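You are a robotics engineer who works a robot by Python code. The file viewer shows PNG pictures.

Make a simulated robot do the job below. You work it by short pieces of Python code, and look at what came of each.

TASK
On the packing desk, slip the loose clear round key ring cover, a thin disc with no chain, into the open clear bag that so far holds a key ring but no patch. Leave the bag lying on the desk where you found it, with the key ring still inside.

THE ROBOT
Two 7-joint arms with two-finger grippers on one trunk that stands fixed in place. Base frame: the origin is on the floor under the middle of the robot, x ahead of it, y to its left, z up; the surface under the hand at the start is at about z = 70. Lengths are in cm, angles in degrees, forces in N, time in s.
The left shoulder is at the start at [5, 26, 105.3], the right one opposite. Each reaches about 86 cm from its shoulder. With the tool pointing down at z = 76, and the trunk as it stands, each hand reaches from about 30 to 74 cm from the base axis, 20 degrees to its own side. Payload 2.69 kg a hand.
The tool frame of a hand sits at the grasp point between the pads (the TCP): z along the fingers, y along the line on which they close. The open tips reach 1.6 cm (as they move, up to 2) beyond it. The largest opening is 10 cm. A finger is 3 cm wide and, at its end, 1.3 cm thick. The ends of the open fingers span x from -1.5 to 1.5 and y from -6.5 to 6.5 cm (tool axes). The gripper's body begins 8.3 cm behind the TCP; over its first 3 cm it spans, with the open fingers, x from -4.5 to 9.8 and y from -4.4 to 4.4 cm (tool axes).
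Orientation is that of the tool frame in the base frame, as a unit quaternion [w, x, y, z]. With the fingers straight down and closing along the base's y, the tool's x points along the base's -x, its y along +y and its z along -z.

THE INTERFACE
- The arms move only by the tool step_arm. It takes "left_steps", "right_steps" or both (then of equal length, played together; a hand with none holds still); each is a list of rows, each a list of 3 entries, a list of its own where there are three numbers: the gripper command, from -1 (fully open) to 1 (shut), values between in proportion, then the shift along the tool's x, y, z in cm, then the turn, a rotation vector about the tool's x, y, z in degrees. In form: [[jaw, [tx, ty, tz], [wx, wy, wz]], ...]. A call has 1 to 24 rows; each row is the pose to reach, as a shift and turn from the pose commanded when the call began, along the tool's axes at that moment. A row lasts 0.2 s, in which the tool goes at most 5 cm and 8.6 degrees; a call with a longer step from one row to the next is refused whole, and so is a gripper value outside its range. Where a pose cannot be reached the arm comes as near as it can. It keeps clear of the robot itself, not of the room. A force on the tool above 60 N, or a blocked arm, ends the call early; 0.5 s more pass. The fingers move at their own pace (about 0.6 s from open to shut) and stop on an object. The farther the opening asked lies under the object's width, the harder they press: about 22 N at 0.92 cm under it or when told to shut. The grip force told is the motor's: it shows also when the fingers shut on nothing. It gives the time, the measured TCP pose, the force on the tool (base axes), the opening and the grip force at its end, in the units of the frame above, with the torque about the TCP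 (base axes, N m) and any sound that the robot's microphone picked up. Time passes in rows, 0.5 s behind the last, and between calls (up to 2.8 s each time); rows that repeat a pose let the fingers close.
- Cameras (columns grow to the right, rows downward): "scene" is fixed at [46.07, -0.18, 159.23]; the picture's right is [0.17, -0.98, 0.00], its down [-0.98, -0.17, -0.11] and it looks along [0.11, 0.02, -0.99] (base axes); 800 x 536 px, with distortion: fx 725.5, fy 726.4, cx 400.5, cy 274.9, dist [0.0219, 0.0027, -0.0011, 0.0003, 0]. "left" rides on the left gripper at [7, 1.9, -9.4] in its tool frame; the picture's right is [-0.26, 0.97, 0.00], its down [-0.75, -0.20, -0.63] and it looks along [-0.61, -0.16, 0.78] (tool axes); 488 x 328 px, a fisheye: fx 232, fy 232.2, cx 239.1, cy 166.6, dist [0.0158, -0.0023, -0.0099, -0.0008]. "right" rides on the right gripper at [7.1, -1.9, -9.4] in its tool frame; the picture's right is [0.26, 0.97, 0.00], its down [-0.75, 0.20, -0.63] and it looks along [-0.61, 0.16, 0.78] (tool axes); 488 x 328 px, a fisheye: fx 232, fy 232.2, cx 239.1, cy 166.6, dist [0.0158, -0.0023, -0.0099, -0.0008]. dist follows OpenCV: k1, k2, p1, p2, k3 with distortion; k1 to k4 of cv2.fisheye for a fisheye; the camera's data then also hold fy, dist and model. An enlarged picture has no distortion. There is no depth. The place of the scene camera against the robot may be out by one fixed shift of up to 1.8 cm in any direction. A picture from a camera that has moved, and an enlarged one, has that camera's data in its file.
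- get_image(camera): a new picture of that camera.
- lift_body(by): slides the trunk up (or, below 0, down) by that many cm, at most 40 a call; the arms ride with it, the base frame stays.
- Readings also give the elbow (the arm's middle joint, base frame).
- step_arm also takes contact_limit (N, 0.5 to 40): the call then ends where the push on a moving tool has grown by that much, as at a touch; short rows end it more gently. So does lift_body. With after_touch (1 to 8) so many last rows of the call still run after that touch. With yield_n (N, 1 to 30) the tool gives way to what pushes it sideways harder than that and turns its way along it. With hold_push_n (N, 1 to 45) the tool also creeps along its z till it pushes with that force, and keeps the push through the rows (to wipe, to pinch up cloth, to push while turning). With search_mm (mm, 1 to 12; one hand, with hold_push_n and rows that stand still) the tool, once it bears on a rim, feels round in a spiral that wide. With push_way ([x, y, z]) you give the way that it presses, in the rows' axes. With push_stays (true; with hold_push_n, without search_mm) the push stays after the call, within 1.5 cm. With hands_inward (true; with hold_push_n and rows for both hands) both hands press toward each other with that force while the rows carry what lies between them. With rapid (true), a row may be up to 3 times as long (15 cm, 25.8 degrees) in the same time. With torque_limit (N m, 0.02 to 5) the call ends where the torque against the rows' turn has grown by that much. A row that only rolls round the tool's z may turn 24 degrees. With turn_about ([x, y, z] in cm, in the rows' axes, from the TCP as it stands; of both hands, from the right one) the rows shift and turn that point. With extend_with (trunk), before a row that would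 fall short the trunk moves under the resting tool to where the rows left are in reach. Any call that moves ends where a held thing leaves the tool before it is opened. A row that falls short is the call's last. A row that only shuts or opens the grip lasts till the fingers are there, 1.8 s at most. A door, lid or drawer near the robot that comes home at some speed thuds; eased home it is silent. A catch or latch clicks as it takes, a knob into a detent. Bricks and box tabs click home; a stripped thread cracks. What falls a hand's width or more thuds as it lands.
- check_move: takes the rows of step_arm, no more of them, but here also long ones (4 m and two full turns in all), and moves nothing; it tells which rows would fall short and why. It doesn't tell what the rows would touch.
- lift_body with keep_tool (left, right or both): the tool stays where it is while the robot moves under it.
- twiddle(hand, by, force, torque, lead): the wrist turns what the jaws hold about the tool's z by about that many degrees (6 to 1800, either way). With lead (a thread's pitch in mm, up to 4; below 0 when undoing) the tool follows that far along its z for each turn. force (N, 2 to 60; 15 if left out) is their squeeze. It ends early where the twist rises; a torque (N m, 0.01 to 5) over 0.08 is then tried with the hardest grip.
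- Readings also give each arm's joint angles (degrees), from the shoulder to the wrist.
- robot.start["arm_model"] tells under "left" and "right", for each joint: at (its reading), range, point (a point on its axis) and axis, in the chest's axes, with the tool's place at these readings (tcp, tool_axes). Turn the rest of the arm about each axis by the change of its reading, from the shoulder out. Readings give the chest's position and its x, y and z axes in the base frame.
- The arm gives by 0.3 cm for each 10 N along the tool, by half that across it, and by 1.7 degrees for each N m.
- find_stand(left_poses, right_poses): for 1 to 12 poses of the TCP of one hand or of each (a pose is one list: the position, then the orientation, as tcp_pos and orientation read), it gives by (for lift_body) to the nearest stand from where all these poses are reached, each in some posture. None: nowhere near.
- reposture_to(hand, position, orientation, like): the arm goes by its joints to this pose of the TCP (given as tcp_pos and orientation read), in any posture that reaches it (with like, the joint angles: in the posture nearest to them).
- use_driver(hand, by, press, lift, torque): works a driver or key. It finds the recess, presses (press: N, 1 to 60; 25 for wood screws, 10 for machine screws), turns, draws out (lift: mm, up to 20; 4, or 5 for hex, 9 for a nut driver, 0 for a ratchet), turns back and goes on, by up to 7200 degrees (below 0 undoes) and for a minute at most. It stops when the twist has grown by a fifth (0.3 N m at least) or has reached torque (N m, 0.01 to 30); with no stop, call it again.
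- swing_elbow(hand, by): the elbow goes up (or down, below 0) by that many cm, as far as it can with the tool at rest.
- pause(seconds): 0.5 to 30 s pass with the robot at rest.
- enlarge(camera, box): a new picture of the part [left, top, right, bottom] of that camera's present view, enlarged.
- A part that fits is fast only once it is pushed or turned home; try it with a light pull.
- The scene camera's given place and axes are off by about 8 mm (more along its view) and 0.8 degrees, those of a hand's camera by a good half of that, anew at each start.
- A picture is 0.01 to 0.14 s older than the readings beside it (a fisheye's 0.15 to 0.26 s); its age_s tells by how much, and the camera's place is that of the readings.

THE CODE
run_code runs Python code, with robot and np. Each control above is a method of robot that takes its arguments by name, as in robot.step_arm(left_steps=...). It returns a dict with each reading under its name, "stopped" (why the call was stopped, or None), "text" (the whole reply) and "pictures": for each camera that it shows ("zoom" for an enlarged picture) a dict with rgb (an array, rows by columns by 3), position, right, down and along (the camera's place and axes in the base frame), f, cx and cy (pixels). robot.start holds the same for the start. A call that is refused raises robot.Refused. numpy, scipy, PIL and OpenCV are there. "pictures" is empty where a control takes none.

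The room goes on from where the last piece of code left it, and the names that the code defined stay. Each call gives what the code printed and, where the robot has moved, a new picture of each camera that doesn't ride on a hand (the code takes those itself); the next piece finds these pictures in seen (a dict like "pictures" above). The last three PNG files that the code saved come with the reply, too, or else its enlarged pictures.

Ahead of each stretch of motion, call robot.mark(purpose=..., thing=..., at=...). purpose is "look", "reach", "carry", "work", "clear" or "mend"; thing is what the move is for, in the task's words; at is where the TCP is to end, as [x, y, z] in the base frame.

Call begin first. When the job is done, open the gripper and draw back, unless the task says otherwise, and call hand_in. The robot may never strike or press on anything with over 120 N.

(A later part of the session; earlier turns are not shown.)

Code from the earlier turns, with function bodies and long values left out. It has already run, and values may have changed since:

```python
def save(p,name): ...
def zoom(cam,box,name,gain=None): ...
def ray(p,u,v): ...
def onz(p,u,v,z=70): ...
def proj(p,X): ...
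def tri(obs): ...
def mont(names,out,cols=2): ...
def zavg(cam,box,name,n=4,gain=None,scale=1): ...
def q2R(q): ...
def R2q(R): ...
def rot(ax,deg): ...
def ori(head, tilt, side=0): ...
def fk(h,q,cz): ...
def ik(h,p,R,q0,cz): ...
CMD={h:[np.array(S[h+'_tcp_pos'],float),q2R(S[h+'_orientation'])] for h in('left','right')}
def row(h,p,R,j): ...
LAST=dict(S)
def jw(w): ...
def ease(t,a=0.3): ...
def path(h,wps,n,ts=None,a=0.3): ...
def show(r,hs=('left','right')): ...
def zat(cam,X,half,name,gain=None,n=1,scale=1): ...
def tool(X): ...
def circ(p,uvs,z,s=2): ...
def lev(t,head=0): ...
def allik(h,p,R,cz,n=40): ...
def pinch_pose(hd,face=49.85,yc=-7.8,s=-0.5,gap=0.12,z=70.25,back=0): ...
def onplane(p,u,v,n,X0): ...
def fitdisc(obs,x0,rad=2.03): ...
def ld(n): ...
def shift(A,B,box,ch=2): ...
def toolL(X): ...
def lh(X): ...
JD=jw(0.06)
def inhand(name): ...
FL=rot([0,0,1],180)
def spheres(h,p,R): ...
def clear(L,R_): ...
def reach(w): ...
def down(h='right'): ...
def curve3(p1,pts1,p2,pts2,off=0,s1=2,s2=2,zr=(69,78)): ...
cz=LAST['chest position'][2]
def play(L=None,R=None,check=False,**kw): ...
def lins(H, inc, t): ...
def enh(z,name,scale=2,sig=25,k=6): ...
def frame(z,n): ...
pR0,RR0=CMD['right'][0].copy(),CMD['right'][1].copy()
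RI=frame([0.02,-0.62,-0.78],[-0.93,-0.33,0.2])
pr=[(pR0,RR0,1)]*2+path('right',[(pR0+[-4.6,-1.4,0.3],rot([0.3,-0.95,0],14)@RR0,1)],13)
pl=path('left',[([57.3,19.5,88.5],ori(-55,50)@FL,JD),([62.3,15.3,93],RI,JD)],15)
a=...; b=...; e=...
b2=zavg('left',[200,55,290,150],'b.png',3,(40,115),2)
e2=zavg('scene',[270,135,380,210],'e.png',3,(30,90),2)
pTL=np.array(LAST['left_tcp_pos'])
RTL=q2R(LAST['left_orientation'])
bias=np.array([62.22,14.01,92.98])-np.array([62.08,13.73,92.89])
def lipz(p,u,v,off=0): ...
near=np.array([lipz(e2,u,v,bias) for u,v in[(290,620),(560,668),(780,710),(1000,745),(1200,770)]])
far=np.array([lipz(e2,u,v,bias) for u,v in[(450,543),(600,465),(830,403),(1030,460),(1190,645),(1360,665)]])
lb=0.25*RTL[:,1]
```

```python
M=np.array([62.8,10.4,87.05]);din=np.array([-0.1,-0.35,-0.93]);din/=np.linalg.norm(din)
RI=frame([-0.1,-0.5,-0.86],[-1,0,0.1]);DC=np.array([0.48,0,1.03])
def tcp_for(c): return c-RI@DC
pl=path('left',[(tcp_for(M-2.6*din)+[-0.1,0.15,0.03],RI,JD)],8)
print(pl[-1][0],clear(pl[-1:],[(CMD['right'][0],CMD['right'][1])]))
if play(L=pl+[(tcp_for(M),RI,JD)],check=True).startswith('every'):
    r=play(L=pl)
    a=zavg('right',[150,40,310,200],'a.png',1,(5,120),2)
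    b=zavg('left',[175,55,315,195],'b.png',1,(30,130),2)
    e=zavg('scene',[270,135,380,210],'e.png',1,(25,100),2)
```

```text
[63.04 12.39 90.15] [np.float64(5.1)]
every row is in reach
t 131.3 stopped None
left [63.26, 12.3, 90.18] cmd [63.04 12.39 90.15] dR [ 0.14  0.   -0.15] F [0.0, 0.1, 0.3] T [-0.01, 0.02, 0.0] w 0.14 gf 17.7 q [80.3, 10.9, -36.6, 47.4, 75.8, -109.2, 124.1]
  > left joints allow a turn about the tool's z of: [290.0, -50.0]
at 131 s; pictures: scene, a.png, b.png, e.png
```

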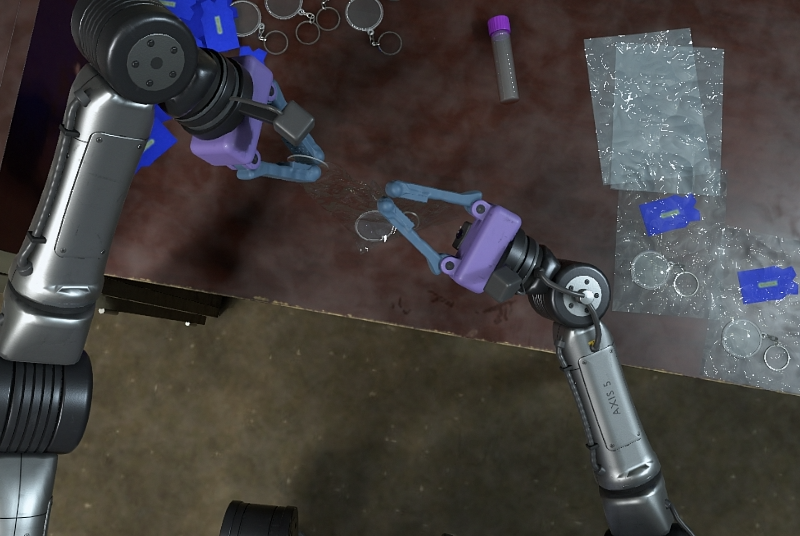

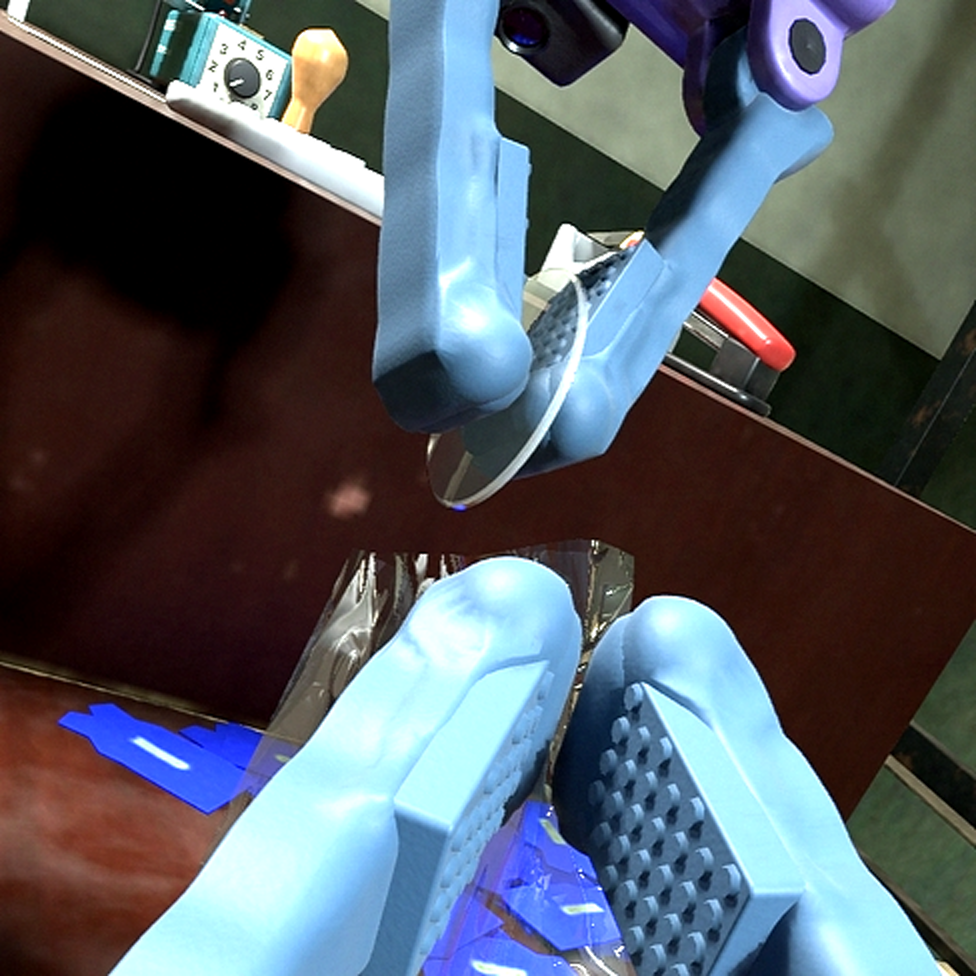

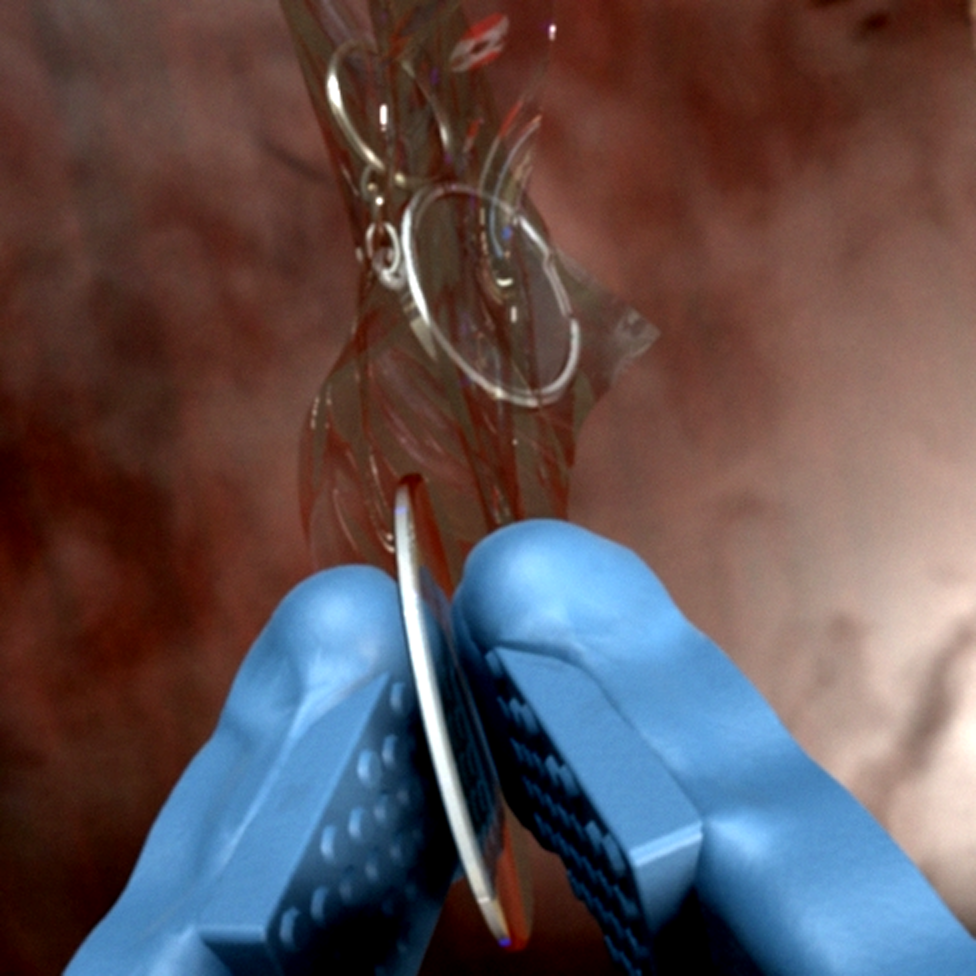

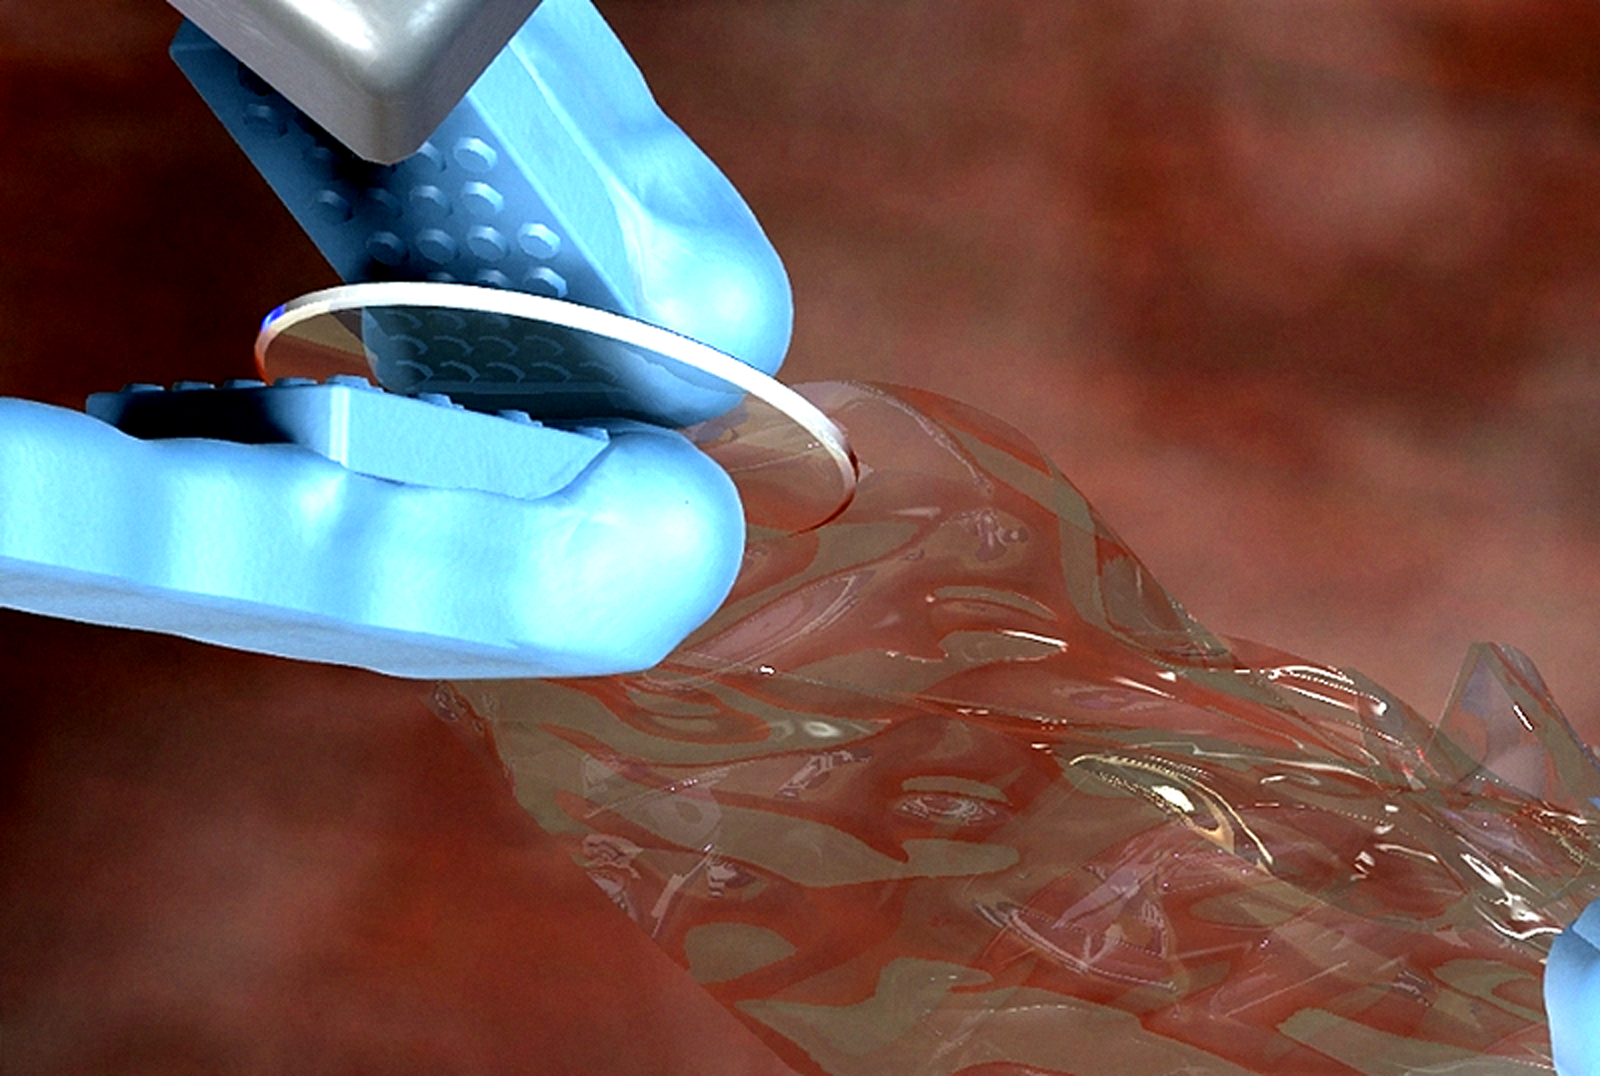

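```python
p1=CMD['left'][0]+2.4*din+0.75*np.array([0,-0.93,0.36])+[-0.08,0,0]
pl=path('left',[(CMD['left'][0]+0.7*din+0.55*np.array([0,-0.93,0.36])+[-0.06,0,0],RI,JD),(p1,RI,JD)],8)
print(clear(pl[-1:],[(CMD['right'][0],CMD['right'][1])]))
if play(L=pl,check=True).startswith('every'):
    robot.mark(purpose='carry',thing='clear round key ring cover',at=[float(x) for x in p1])
    r=play(L=pl)
    a=zavg('right',[165,70,295,200],'a.png',1,(5,150),2)
    b=zavg('left',[175,55,315,195],'b.png',1,(30,130),2)
    e=zavg('scene',[270,135,380,210],'e.png',1,(25,110),2)
```

```text
[np.float64(3.2)]
every row is in reach
t 133.3 stopped None
left [62.77, 10.74, 88.19] cmd [62.72 10.85 88.18] dR [ 0.14  0.   -0.15] F [0.4, 0.1, 0.5] T [-0.02, -0.02, 0.0] w 0.14 gf 17.4 q [77.5, 10.3, -36.8, 50.2, 75.1, -107.5, 125.5]
  > left joints allow a turn about the tool's z of: [290.0, -50.0]
at 133 s; pictures: scene, a.png, b.png, e.png
```

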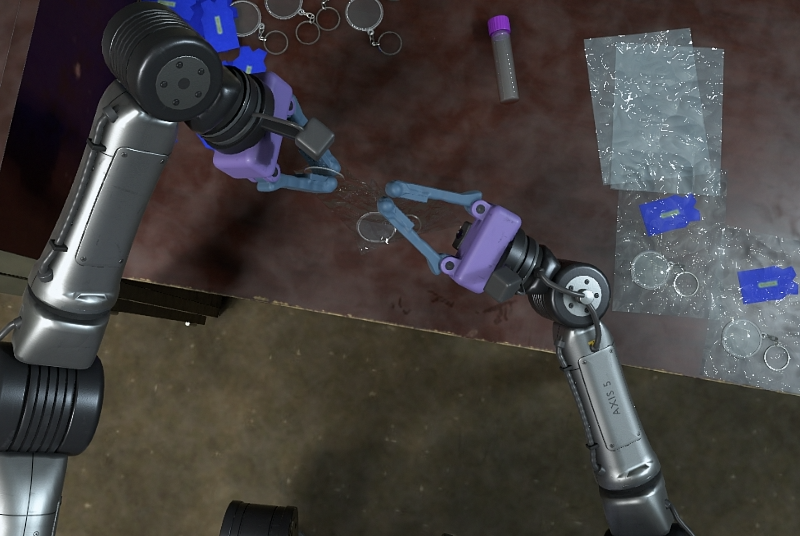

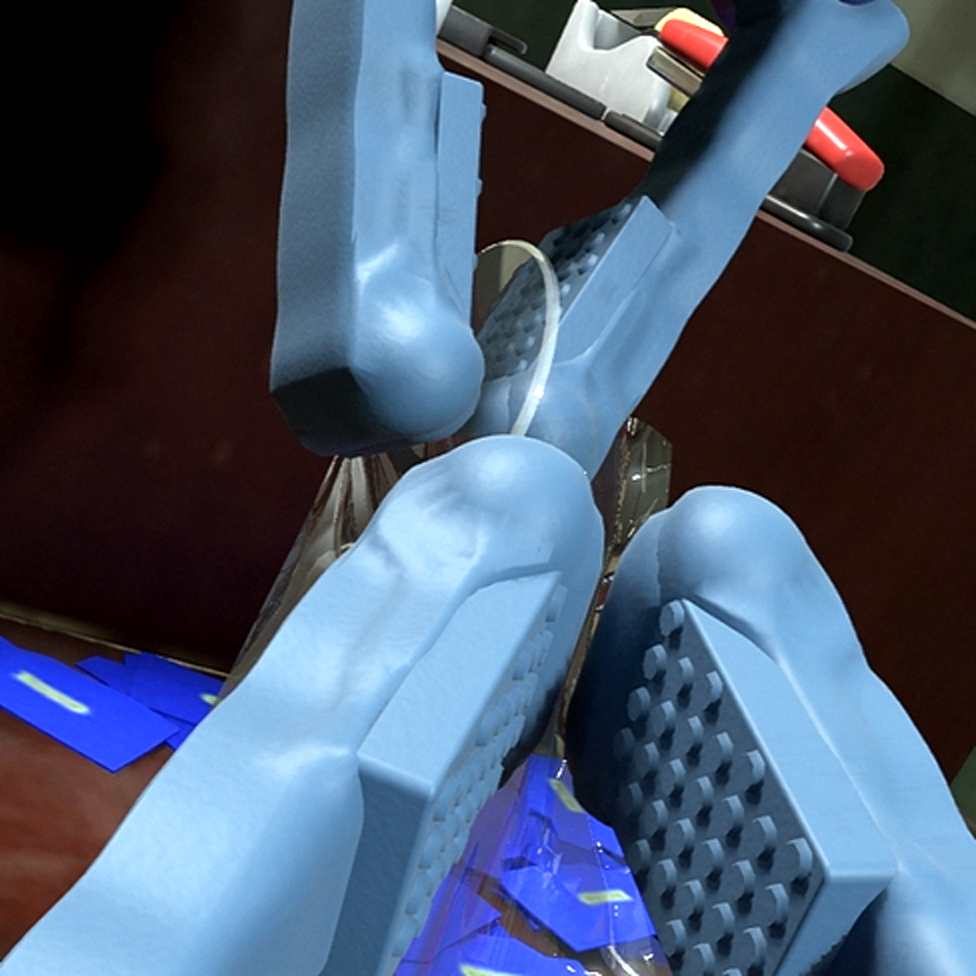

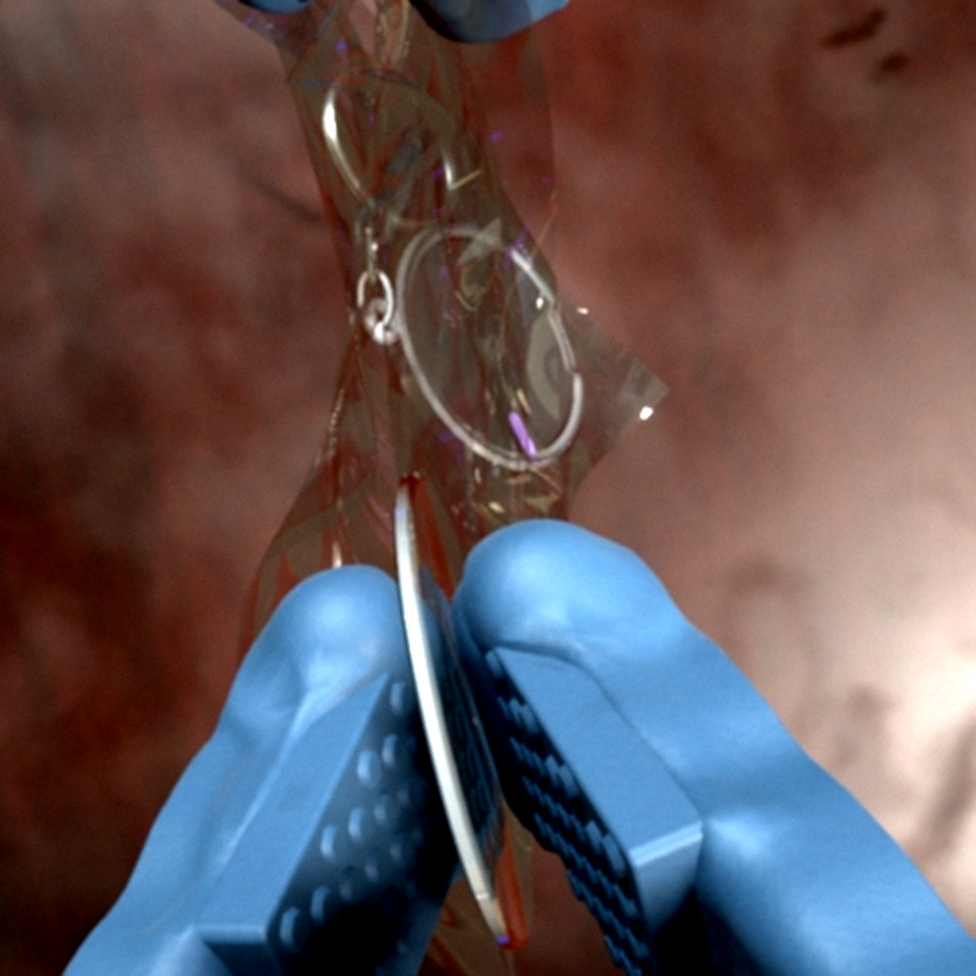

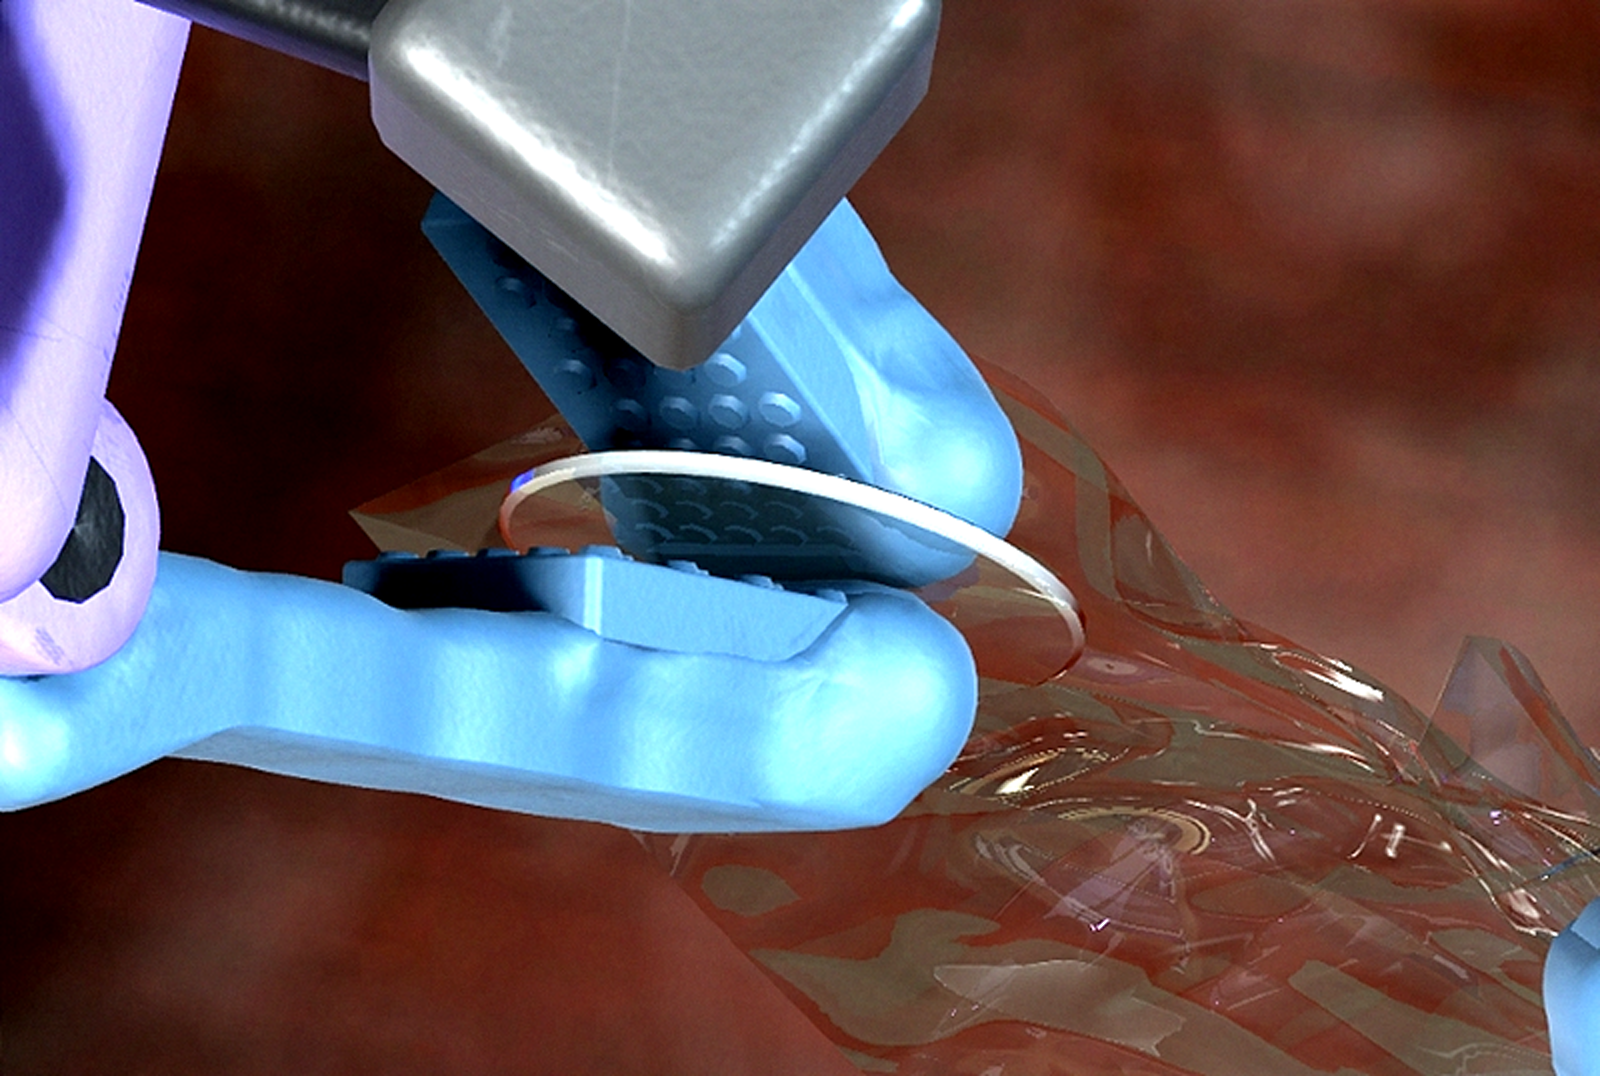

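```python
b2=zavg('left',[205,85,275,155],'b.png',3,(30,100),2)
e2=zavg('scene',[325,160,375,200],'e.png',3,(30,90),2)
a2=zavg('right',[190,110,240,160],'a.png',2,(5,110),2)
```

```text
at 133 s; pictures: b.png, e.png, a.png
```

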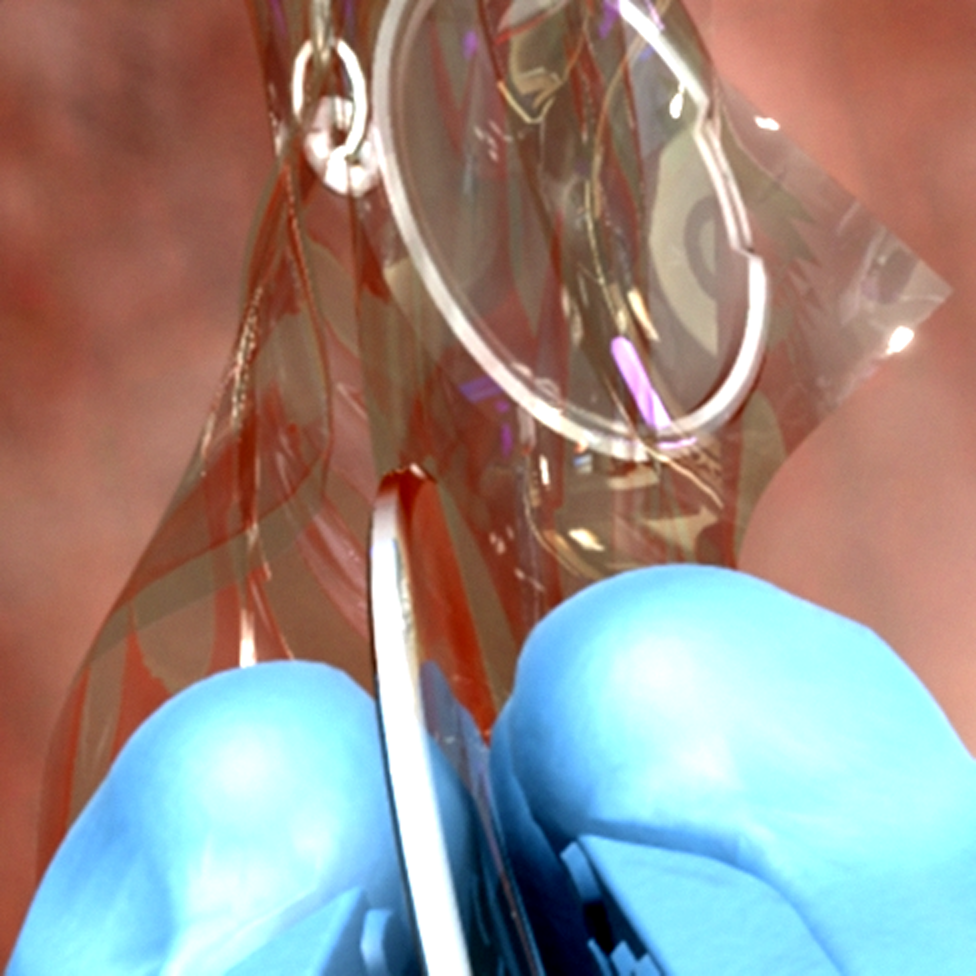

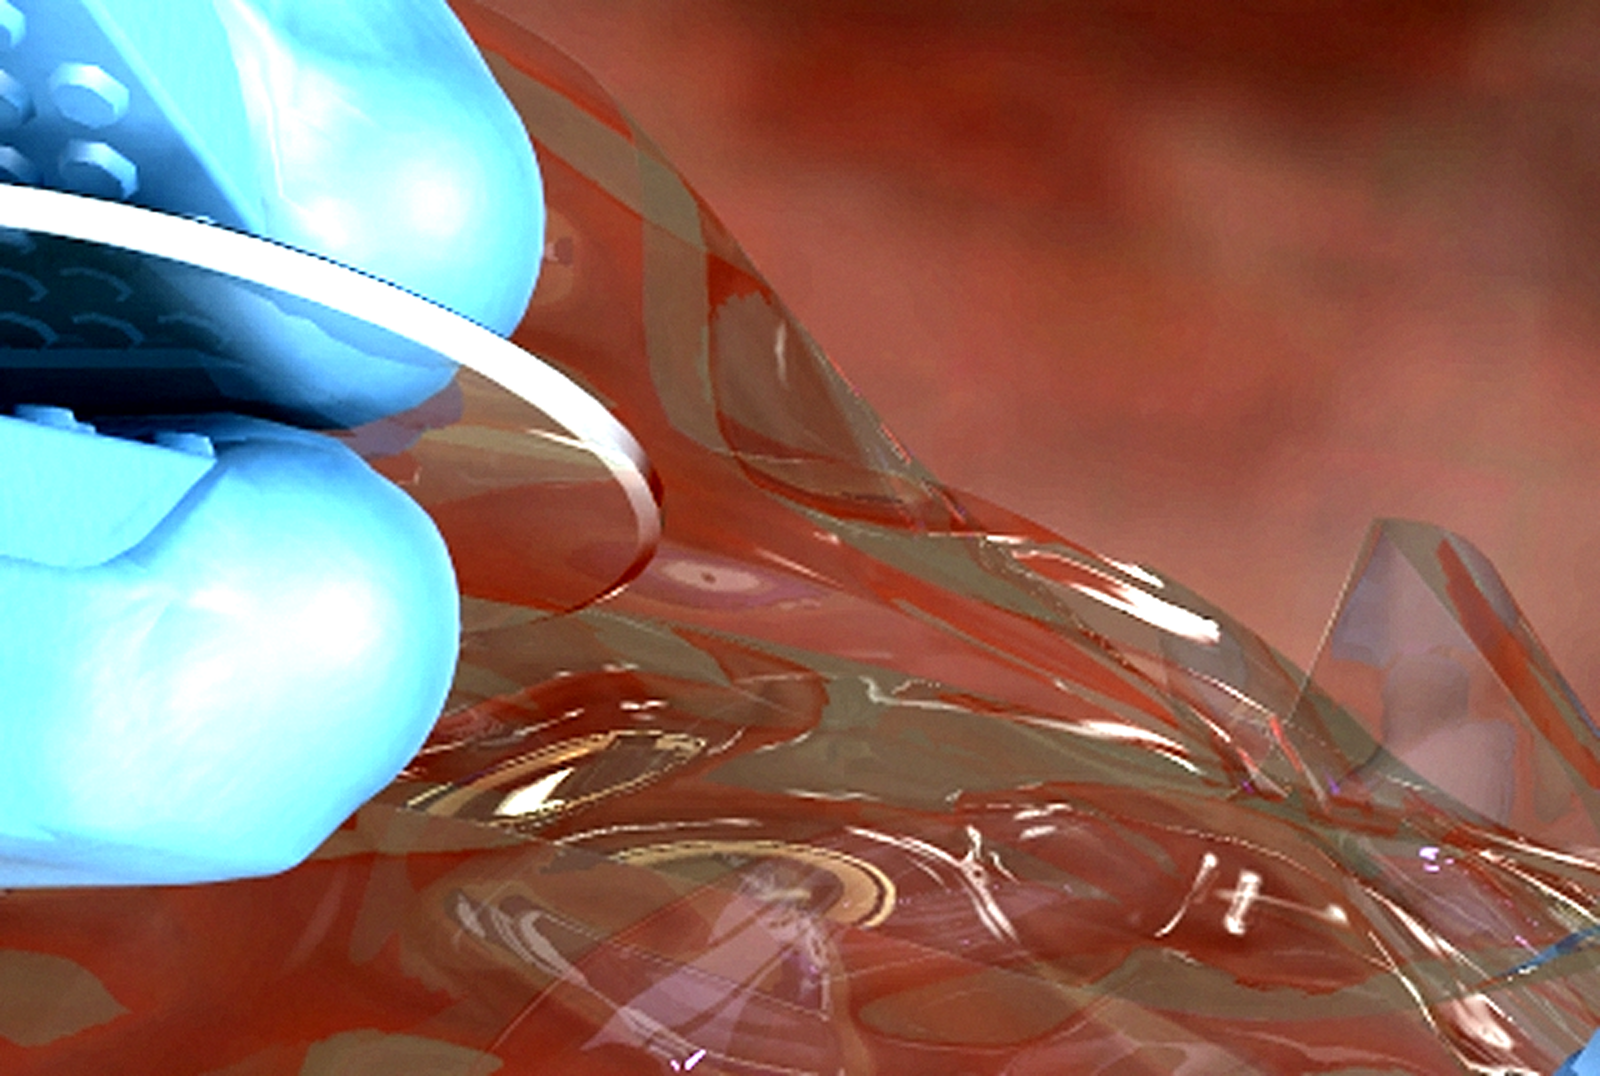

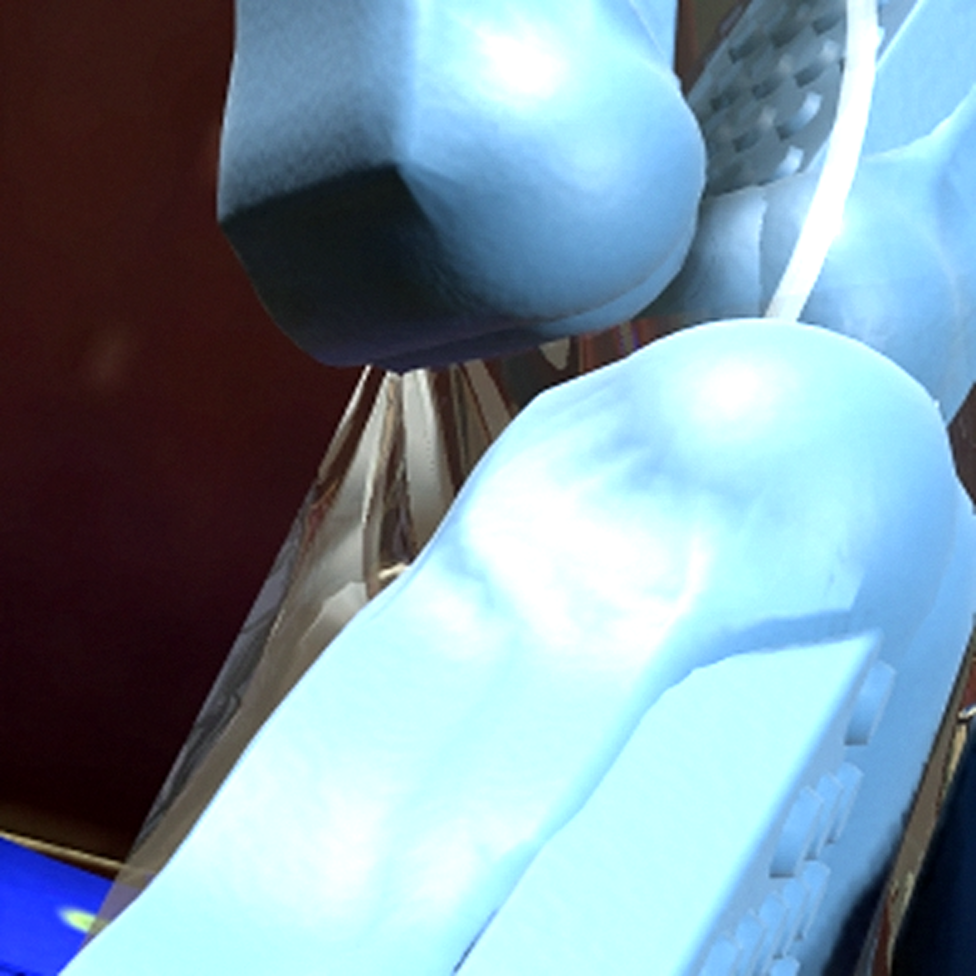

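```python
p1=CMD['left'][0].copy()
robot.mark(purpose='clear',thing='clear round key ring cover',at=[float(x) for x in p1])
r=play(L=[(p1,RI,jw(1.3)),(p1,RI,jw(1.3))])
a=zavg('right',[100,60,340,300],'a.png',1,(5,150),2)
b=zavg('left',[165,55,325,215],'b.png',1,(30,130),2)
e=zavg('scene',[280,135,440,265],'e.png',1,(25,110),2)
```

```text
t 134.4 stopped None
left [62.77, 10.74, 88.18] cmd [62.72 10.85 88.18] dR [ 0.14  0.   -0.15] F [1.1, 0.2, 0.0] T [0.01, 0.02, -0.04] w 1.27 gf 0.0 q [77.5, 10.3, -36.8, 50.2, 75.1, -107.5, 125.5]
  > left joints allow a turn about the tool's z of: [290.0, -50.0]
at 135 s; pictures: scene, a.png, b.png, e.png
```

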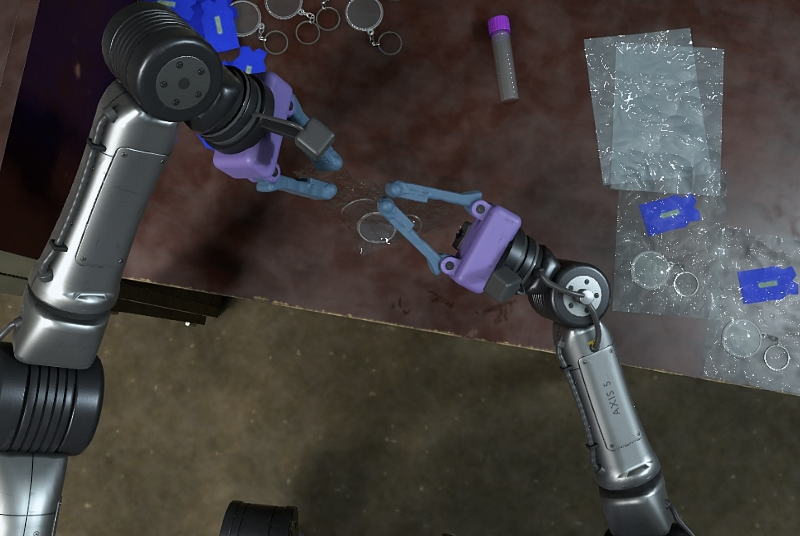

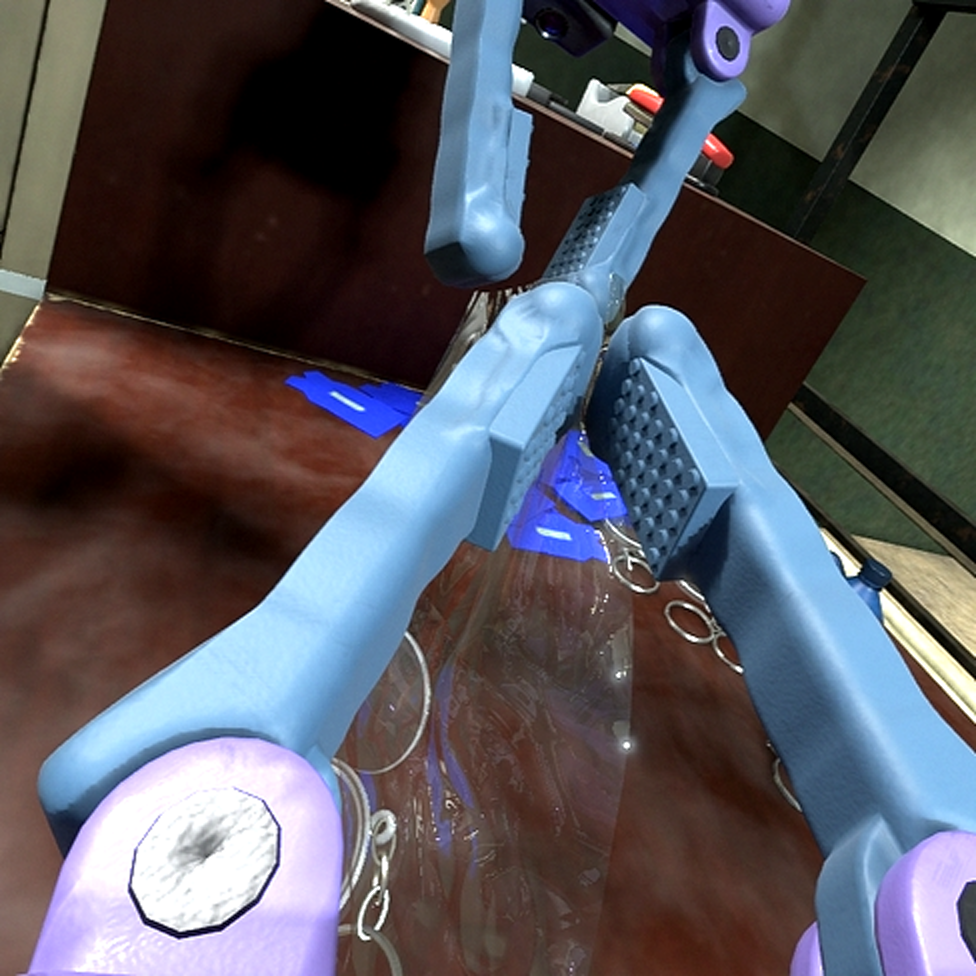

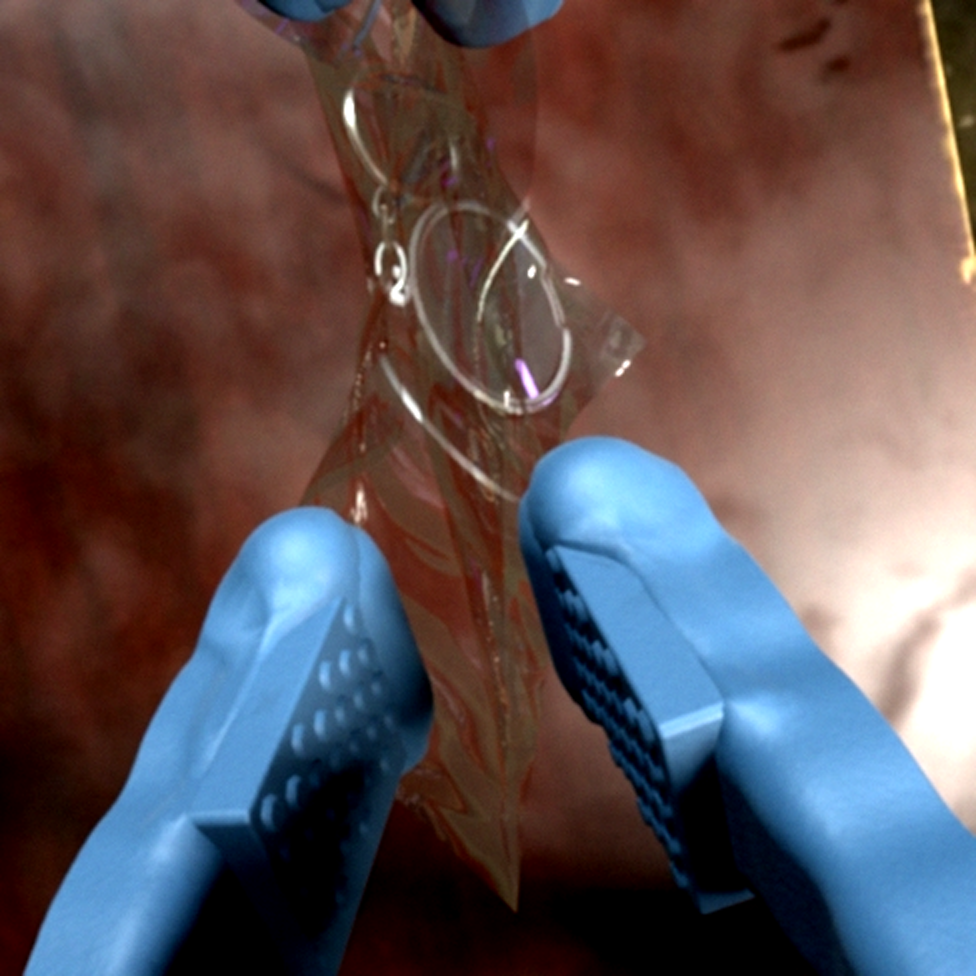

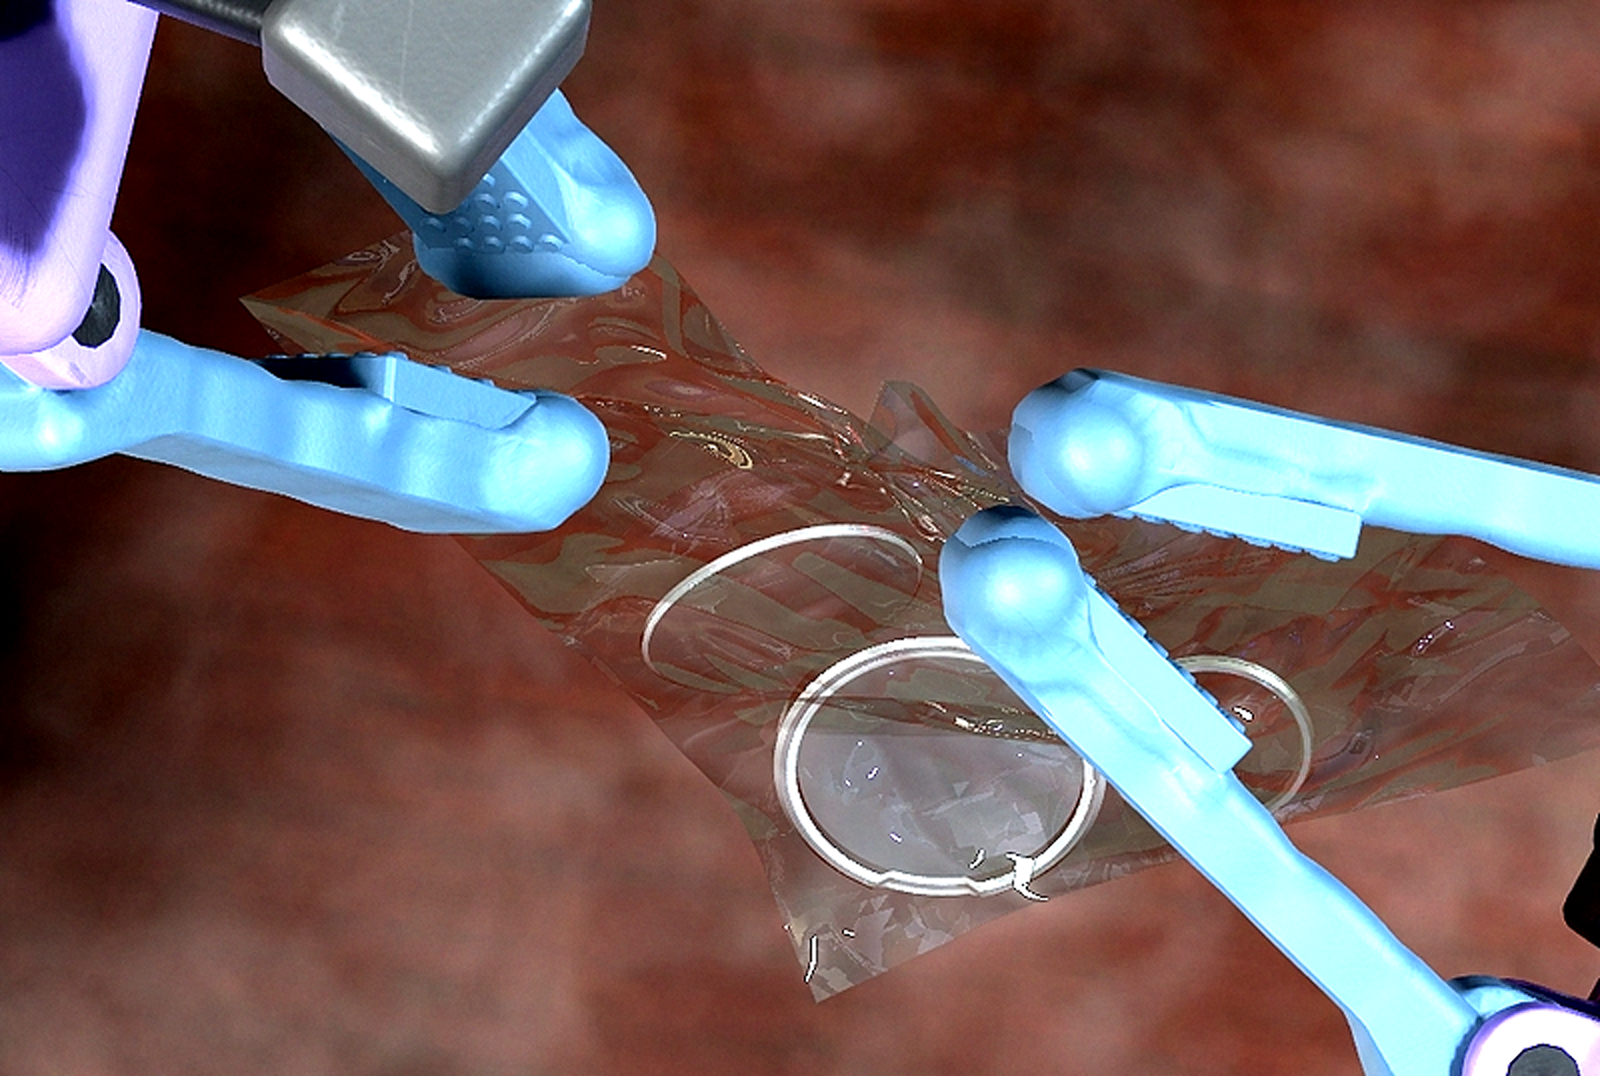

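```python
print('disc',tri([(e,783/2,610/2),(b,455/2,400/2)]),'fob',tri([(e,940/2,765/2),(b,490/2,308/2)]))
p1=CMD['left'][0].copy();pR0,RR0=CMD['right'][0].copy(),CMD['right'][1].copy()
RW2=ori(-50,50)@FL
pl=path('left',[(p1-4.5*RI[:,2],RI,jw(2.5)),([56,24,91],RW2,-1)],14);pl+=[pl[-1]]*4
pr=[(pR0,RR0,1)]*5+path('right',[([59.6,5,89],rot([0.3,-0.95,0],7)@ori(70,90)@FL,1),([58.5,7.2,88.3],ori(68,84)@FL,1),([60,7,86],ori(65,80)@FL,1)],13)
print(np.array(clear(pl,pr)))
tail=[([64.5,6,83.5],ori(56,70)@FL,1),([68.5,5,79.8],ori(38,58)@FL,1),([71.3,4.5,75.8],ori(20,46)@FL,1),([72.6,4.3,72.5],ori(8,37)@FL,1)]
play(L=pl+[pl[-1]]*4,R=pr+tail,check=True)
q=np.array(LAST['right_joint angles'])
for p,R,j in pr[5::3]+tail:
    q,er=ik('right',np.array(p),R,q,cz);print(p,q.round(0),round(er,2))
q=np.array(LAST['left_joint angles'])
for p,R,j in pl[3:15:3]:
    q,er=ik('left',np.array(p),R,q,cz);print(p,q.round(0),round(er,2),fk('left',q,cz)[2][[3,5]].round(0).tolist())
```

```text
disc (array([62.08,  7.52, 77.33]), array([0.07, 0.07])) fob (array([61.  ,  5.39, 72.82]), array([0.07, 0.07]))
[ 3.4  3.9  5.   6.3  7.4  8.5  9.3 10.1 10.7 11.4 12.  12.2 12.  12.
 12.2 12.6 12.9 13. ]
every row is in reach
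[61.32  2.69 87.4 ] [ 43.  12. -36.  74. -52.  42. -95.] 0.0
[60.29  3.97 88.64] [ 47.  17. -44.  82. -57.  32. -80.] 0.0
[58.99  6.16 88.86] [ 60.  24. -63.  88. -66.  18. -54.] 0.0
[58.88  7.18 87.55] [ 79.  27. -89.  90. -63.   5. -36.] 0.01
[60.  7. 86.] [ 82.  26. -93.  88. -63.   4. -35.] 0.0
[64.5, 6, 83.5] [  76.   22.  -83.   81. -111.   20.    8.] 0.01
[68.5, 5, 79.8] [  75.   14.  -81.   74. -134.   39.   34.] 0.0
[71.3, 4.5, 75.8] [  77.    2.  -82.   58. -136.   53.   45.] 0.0
[72.6, 4.3, 72.5] [  77.   -9.  -81.   36. -132.   58.   45.] 0.0
[63.17 12.97 92.03] [  82.   11.  -36.   46.   76. -111.  124.] 0.0 [[38.0, 31.0, 96.0], [65.0, 23.0, 110.0]]
[62.18 16.78 92.  ] [  71.   21.  -28.   69.   76. -104.  141.] 0.0 [[35.0, 37.0, 90.0], [60.0, 29.0, 108.0]]
[59.07 21.02 91.6 ] [ 57.  29. -18.  92.  73. -97. 156.] 0.0 [[30.0, 42.0, 84.0], [52.0, 34.0, 106.0]]
[56.22 23.81 91.05] [ 46.  34. -10. 105.  70. -93. 165.] 0.0 [[26.0, 44.0, 81.0], [46.0, 36.0, 104.0]]
at 135 s; pictures: scene
```

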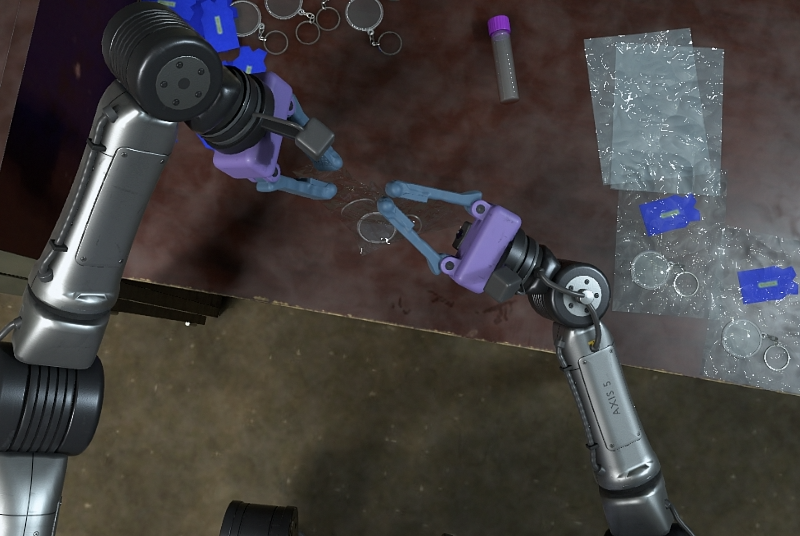

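```python
RW2=ori(-50,48)@FL
pl=path('left',[(p1-4.5*RI[:,2],RI,jw(2.5)),([54.5,22.5,93.5],RW2,-1)],14);pl+=[pl[-1]]*4
pr=[(pR0,RR0,1)]*5+path('right',[([59.6,5,89],rot([0.3,-0.95,0],7)@ori(72,90)@FL,1),([58.5,7.2,88.3],ori(73,82)@FL,1),([60,7,86],ori(71,76)@FL,1)],13)
print(min(clear(pl,pr)))
if play(L=pl+[pl[-1]]*4,R=pr+tail,check=True).startswith('every'):
    robot.mark(purpose='carry',thing='open clear bag (back to where it lay)',at=[72.6,4.3,72.5])
    r=play(L=pl,R=pr)
    a=zavg('right',[60,20,360,320],'a.png',1,(5,150),1.5)
    b=zavg('left',[130,40,380,290],'b.png',1,(10,150),2)
    e=zavg('scene',[250,110,470,300],'e.png',1,(20,120),2)
```

```text
3.4
every row is in reach
t 139.0 stopped None
left [54.64, 22.43, 93.4] cmd [54.5 22.5 93.5] dR [-0.17 -0.08 -0.01] F [0.0, 0.5, 0.2] T [0.03, -0.01, 0.03] w 9.89 gf 0.1 q [51.9, 39.8, -18.2, 107.8, 75.3, -90.0, 172.6]
right [60.02, 6.94, 86.04] cmd [60.  7. 86.] dR [0.21 0.01 0.04] F [0.2, 0.0, -0.8] T [-0.05, -0.01, -0.04] w 0.13 gf 22.0 q [69.7, 23.5, -73.0, 83.7, -73.2, 24.6, -37.2]
  > left joints allow a turn about the tool's z of: [340.0, 0.0]
  > right joints allow a turn about the tool's z of: [310.0, -130.0]
at 139 s; pictures: scene, a.png, b.png, e.png
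```

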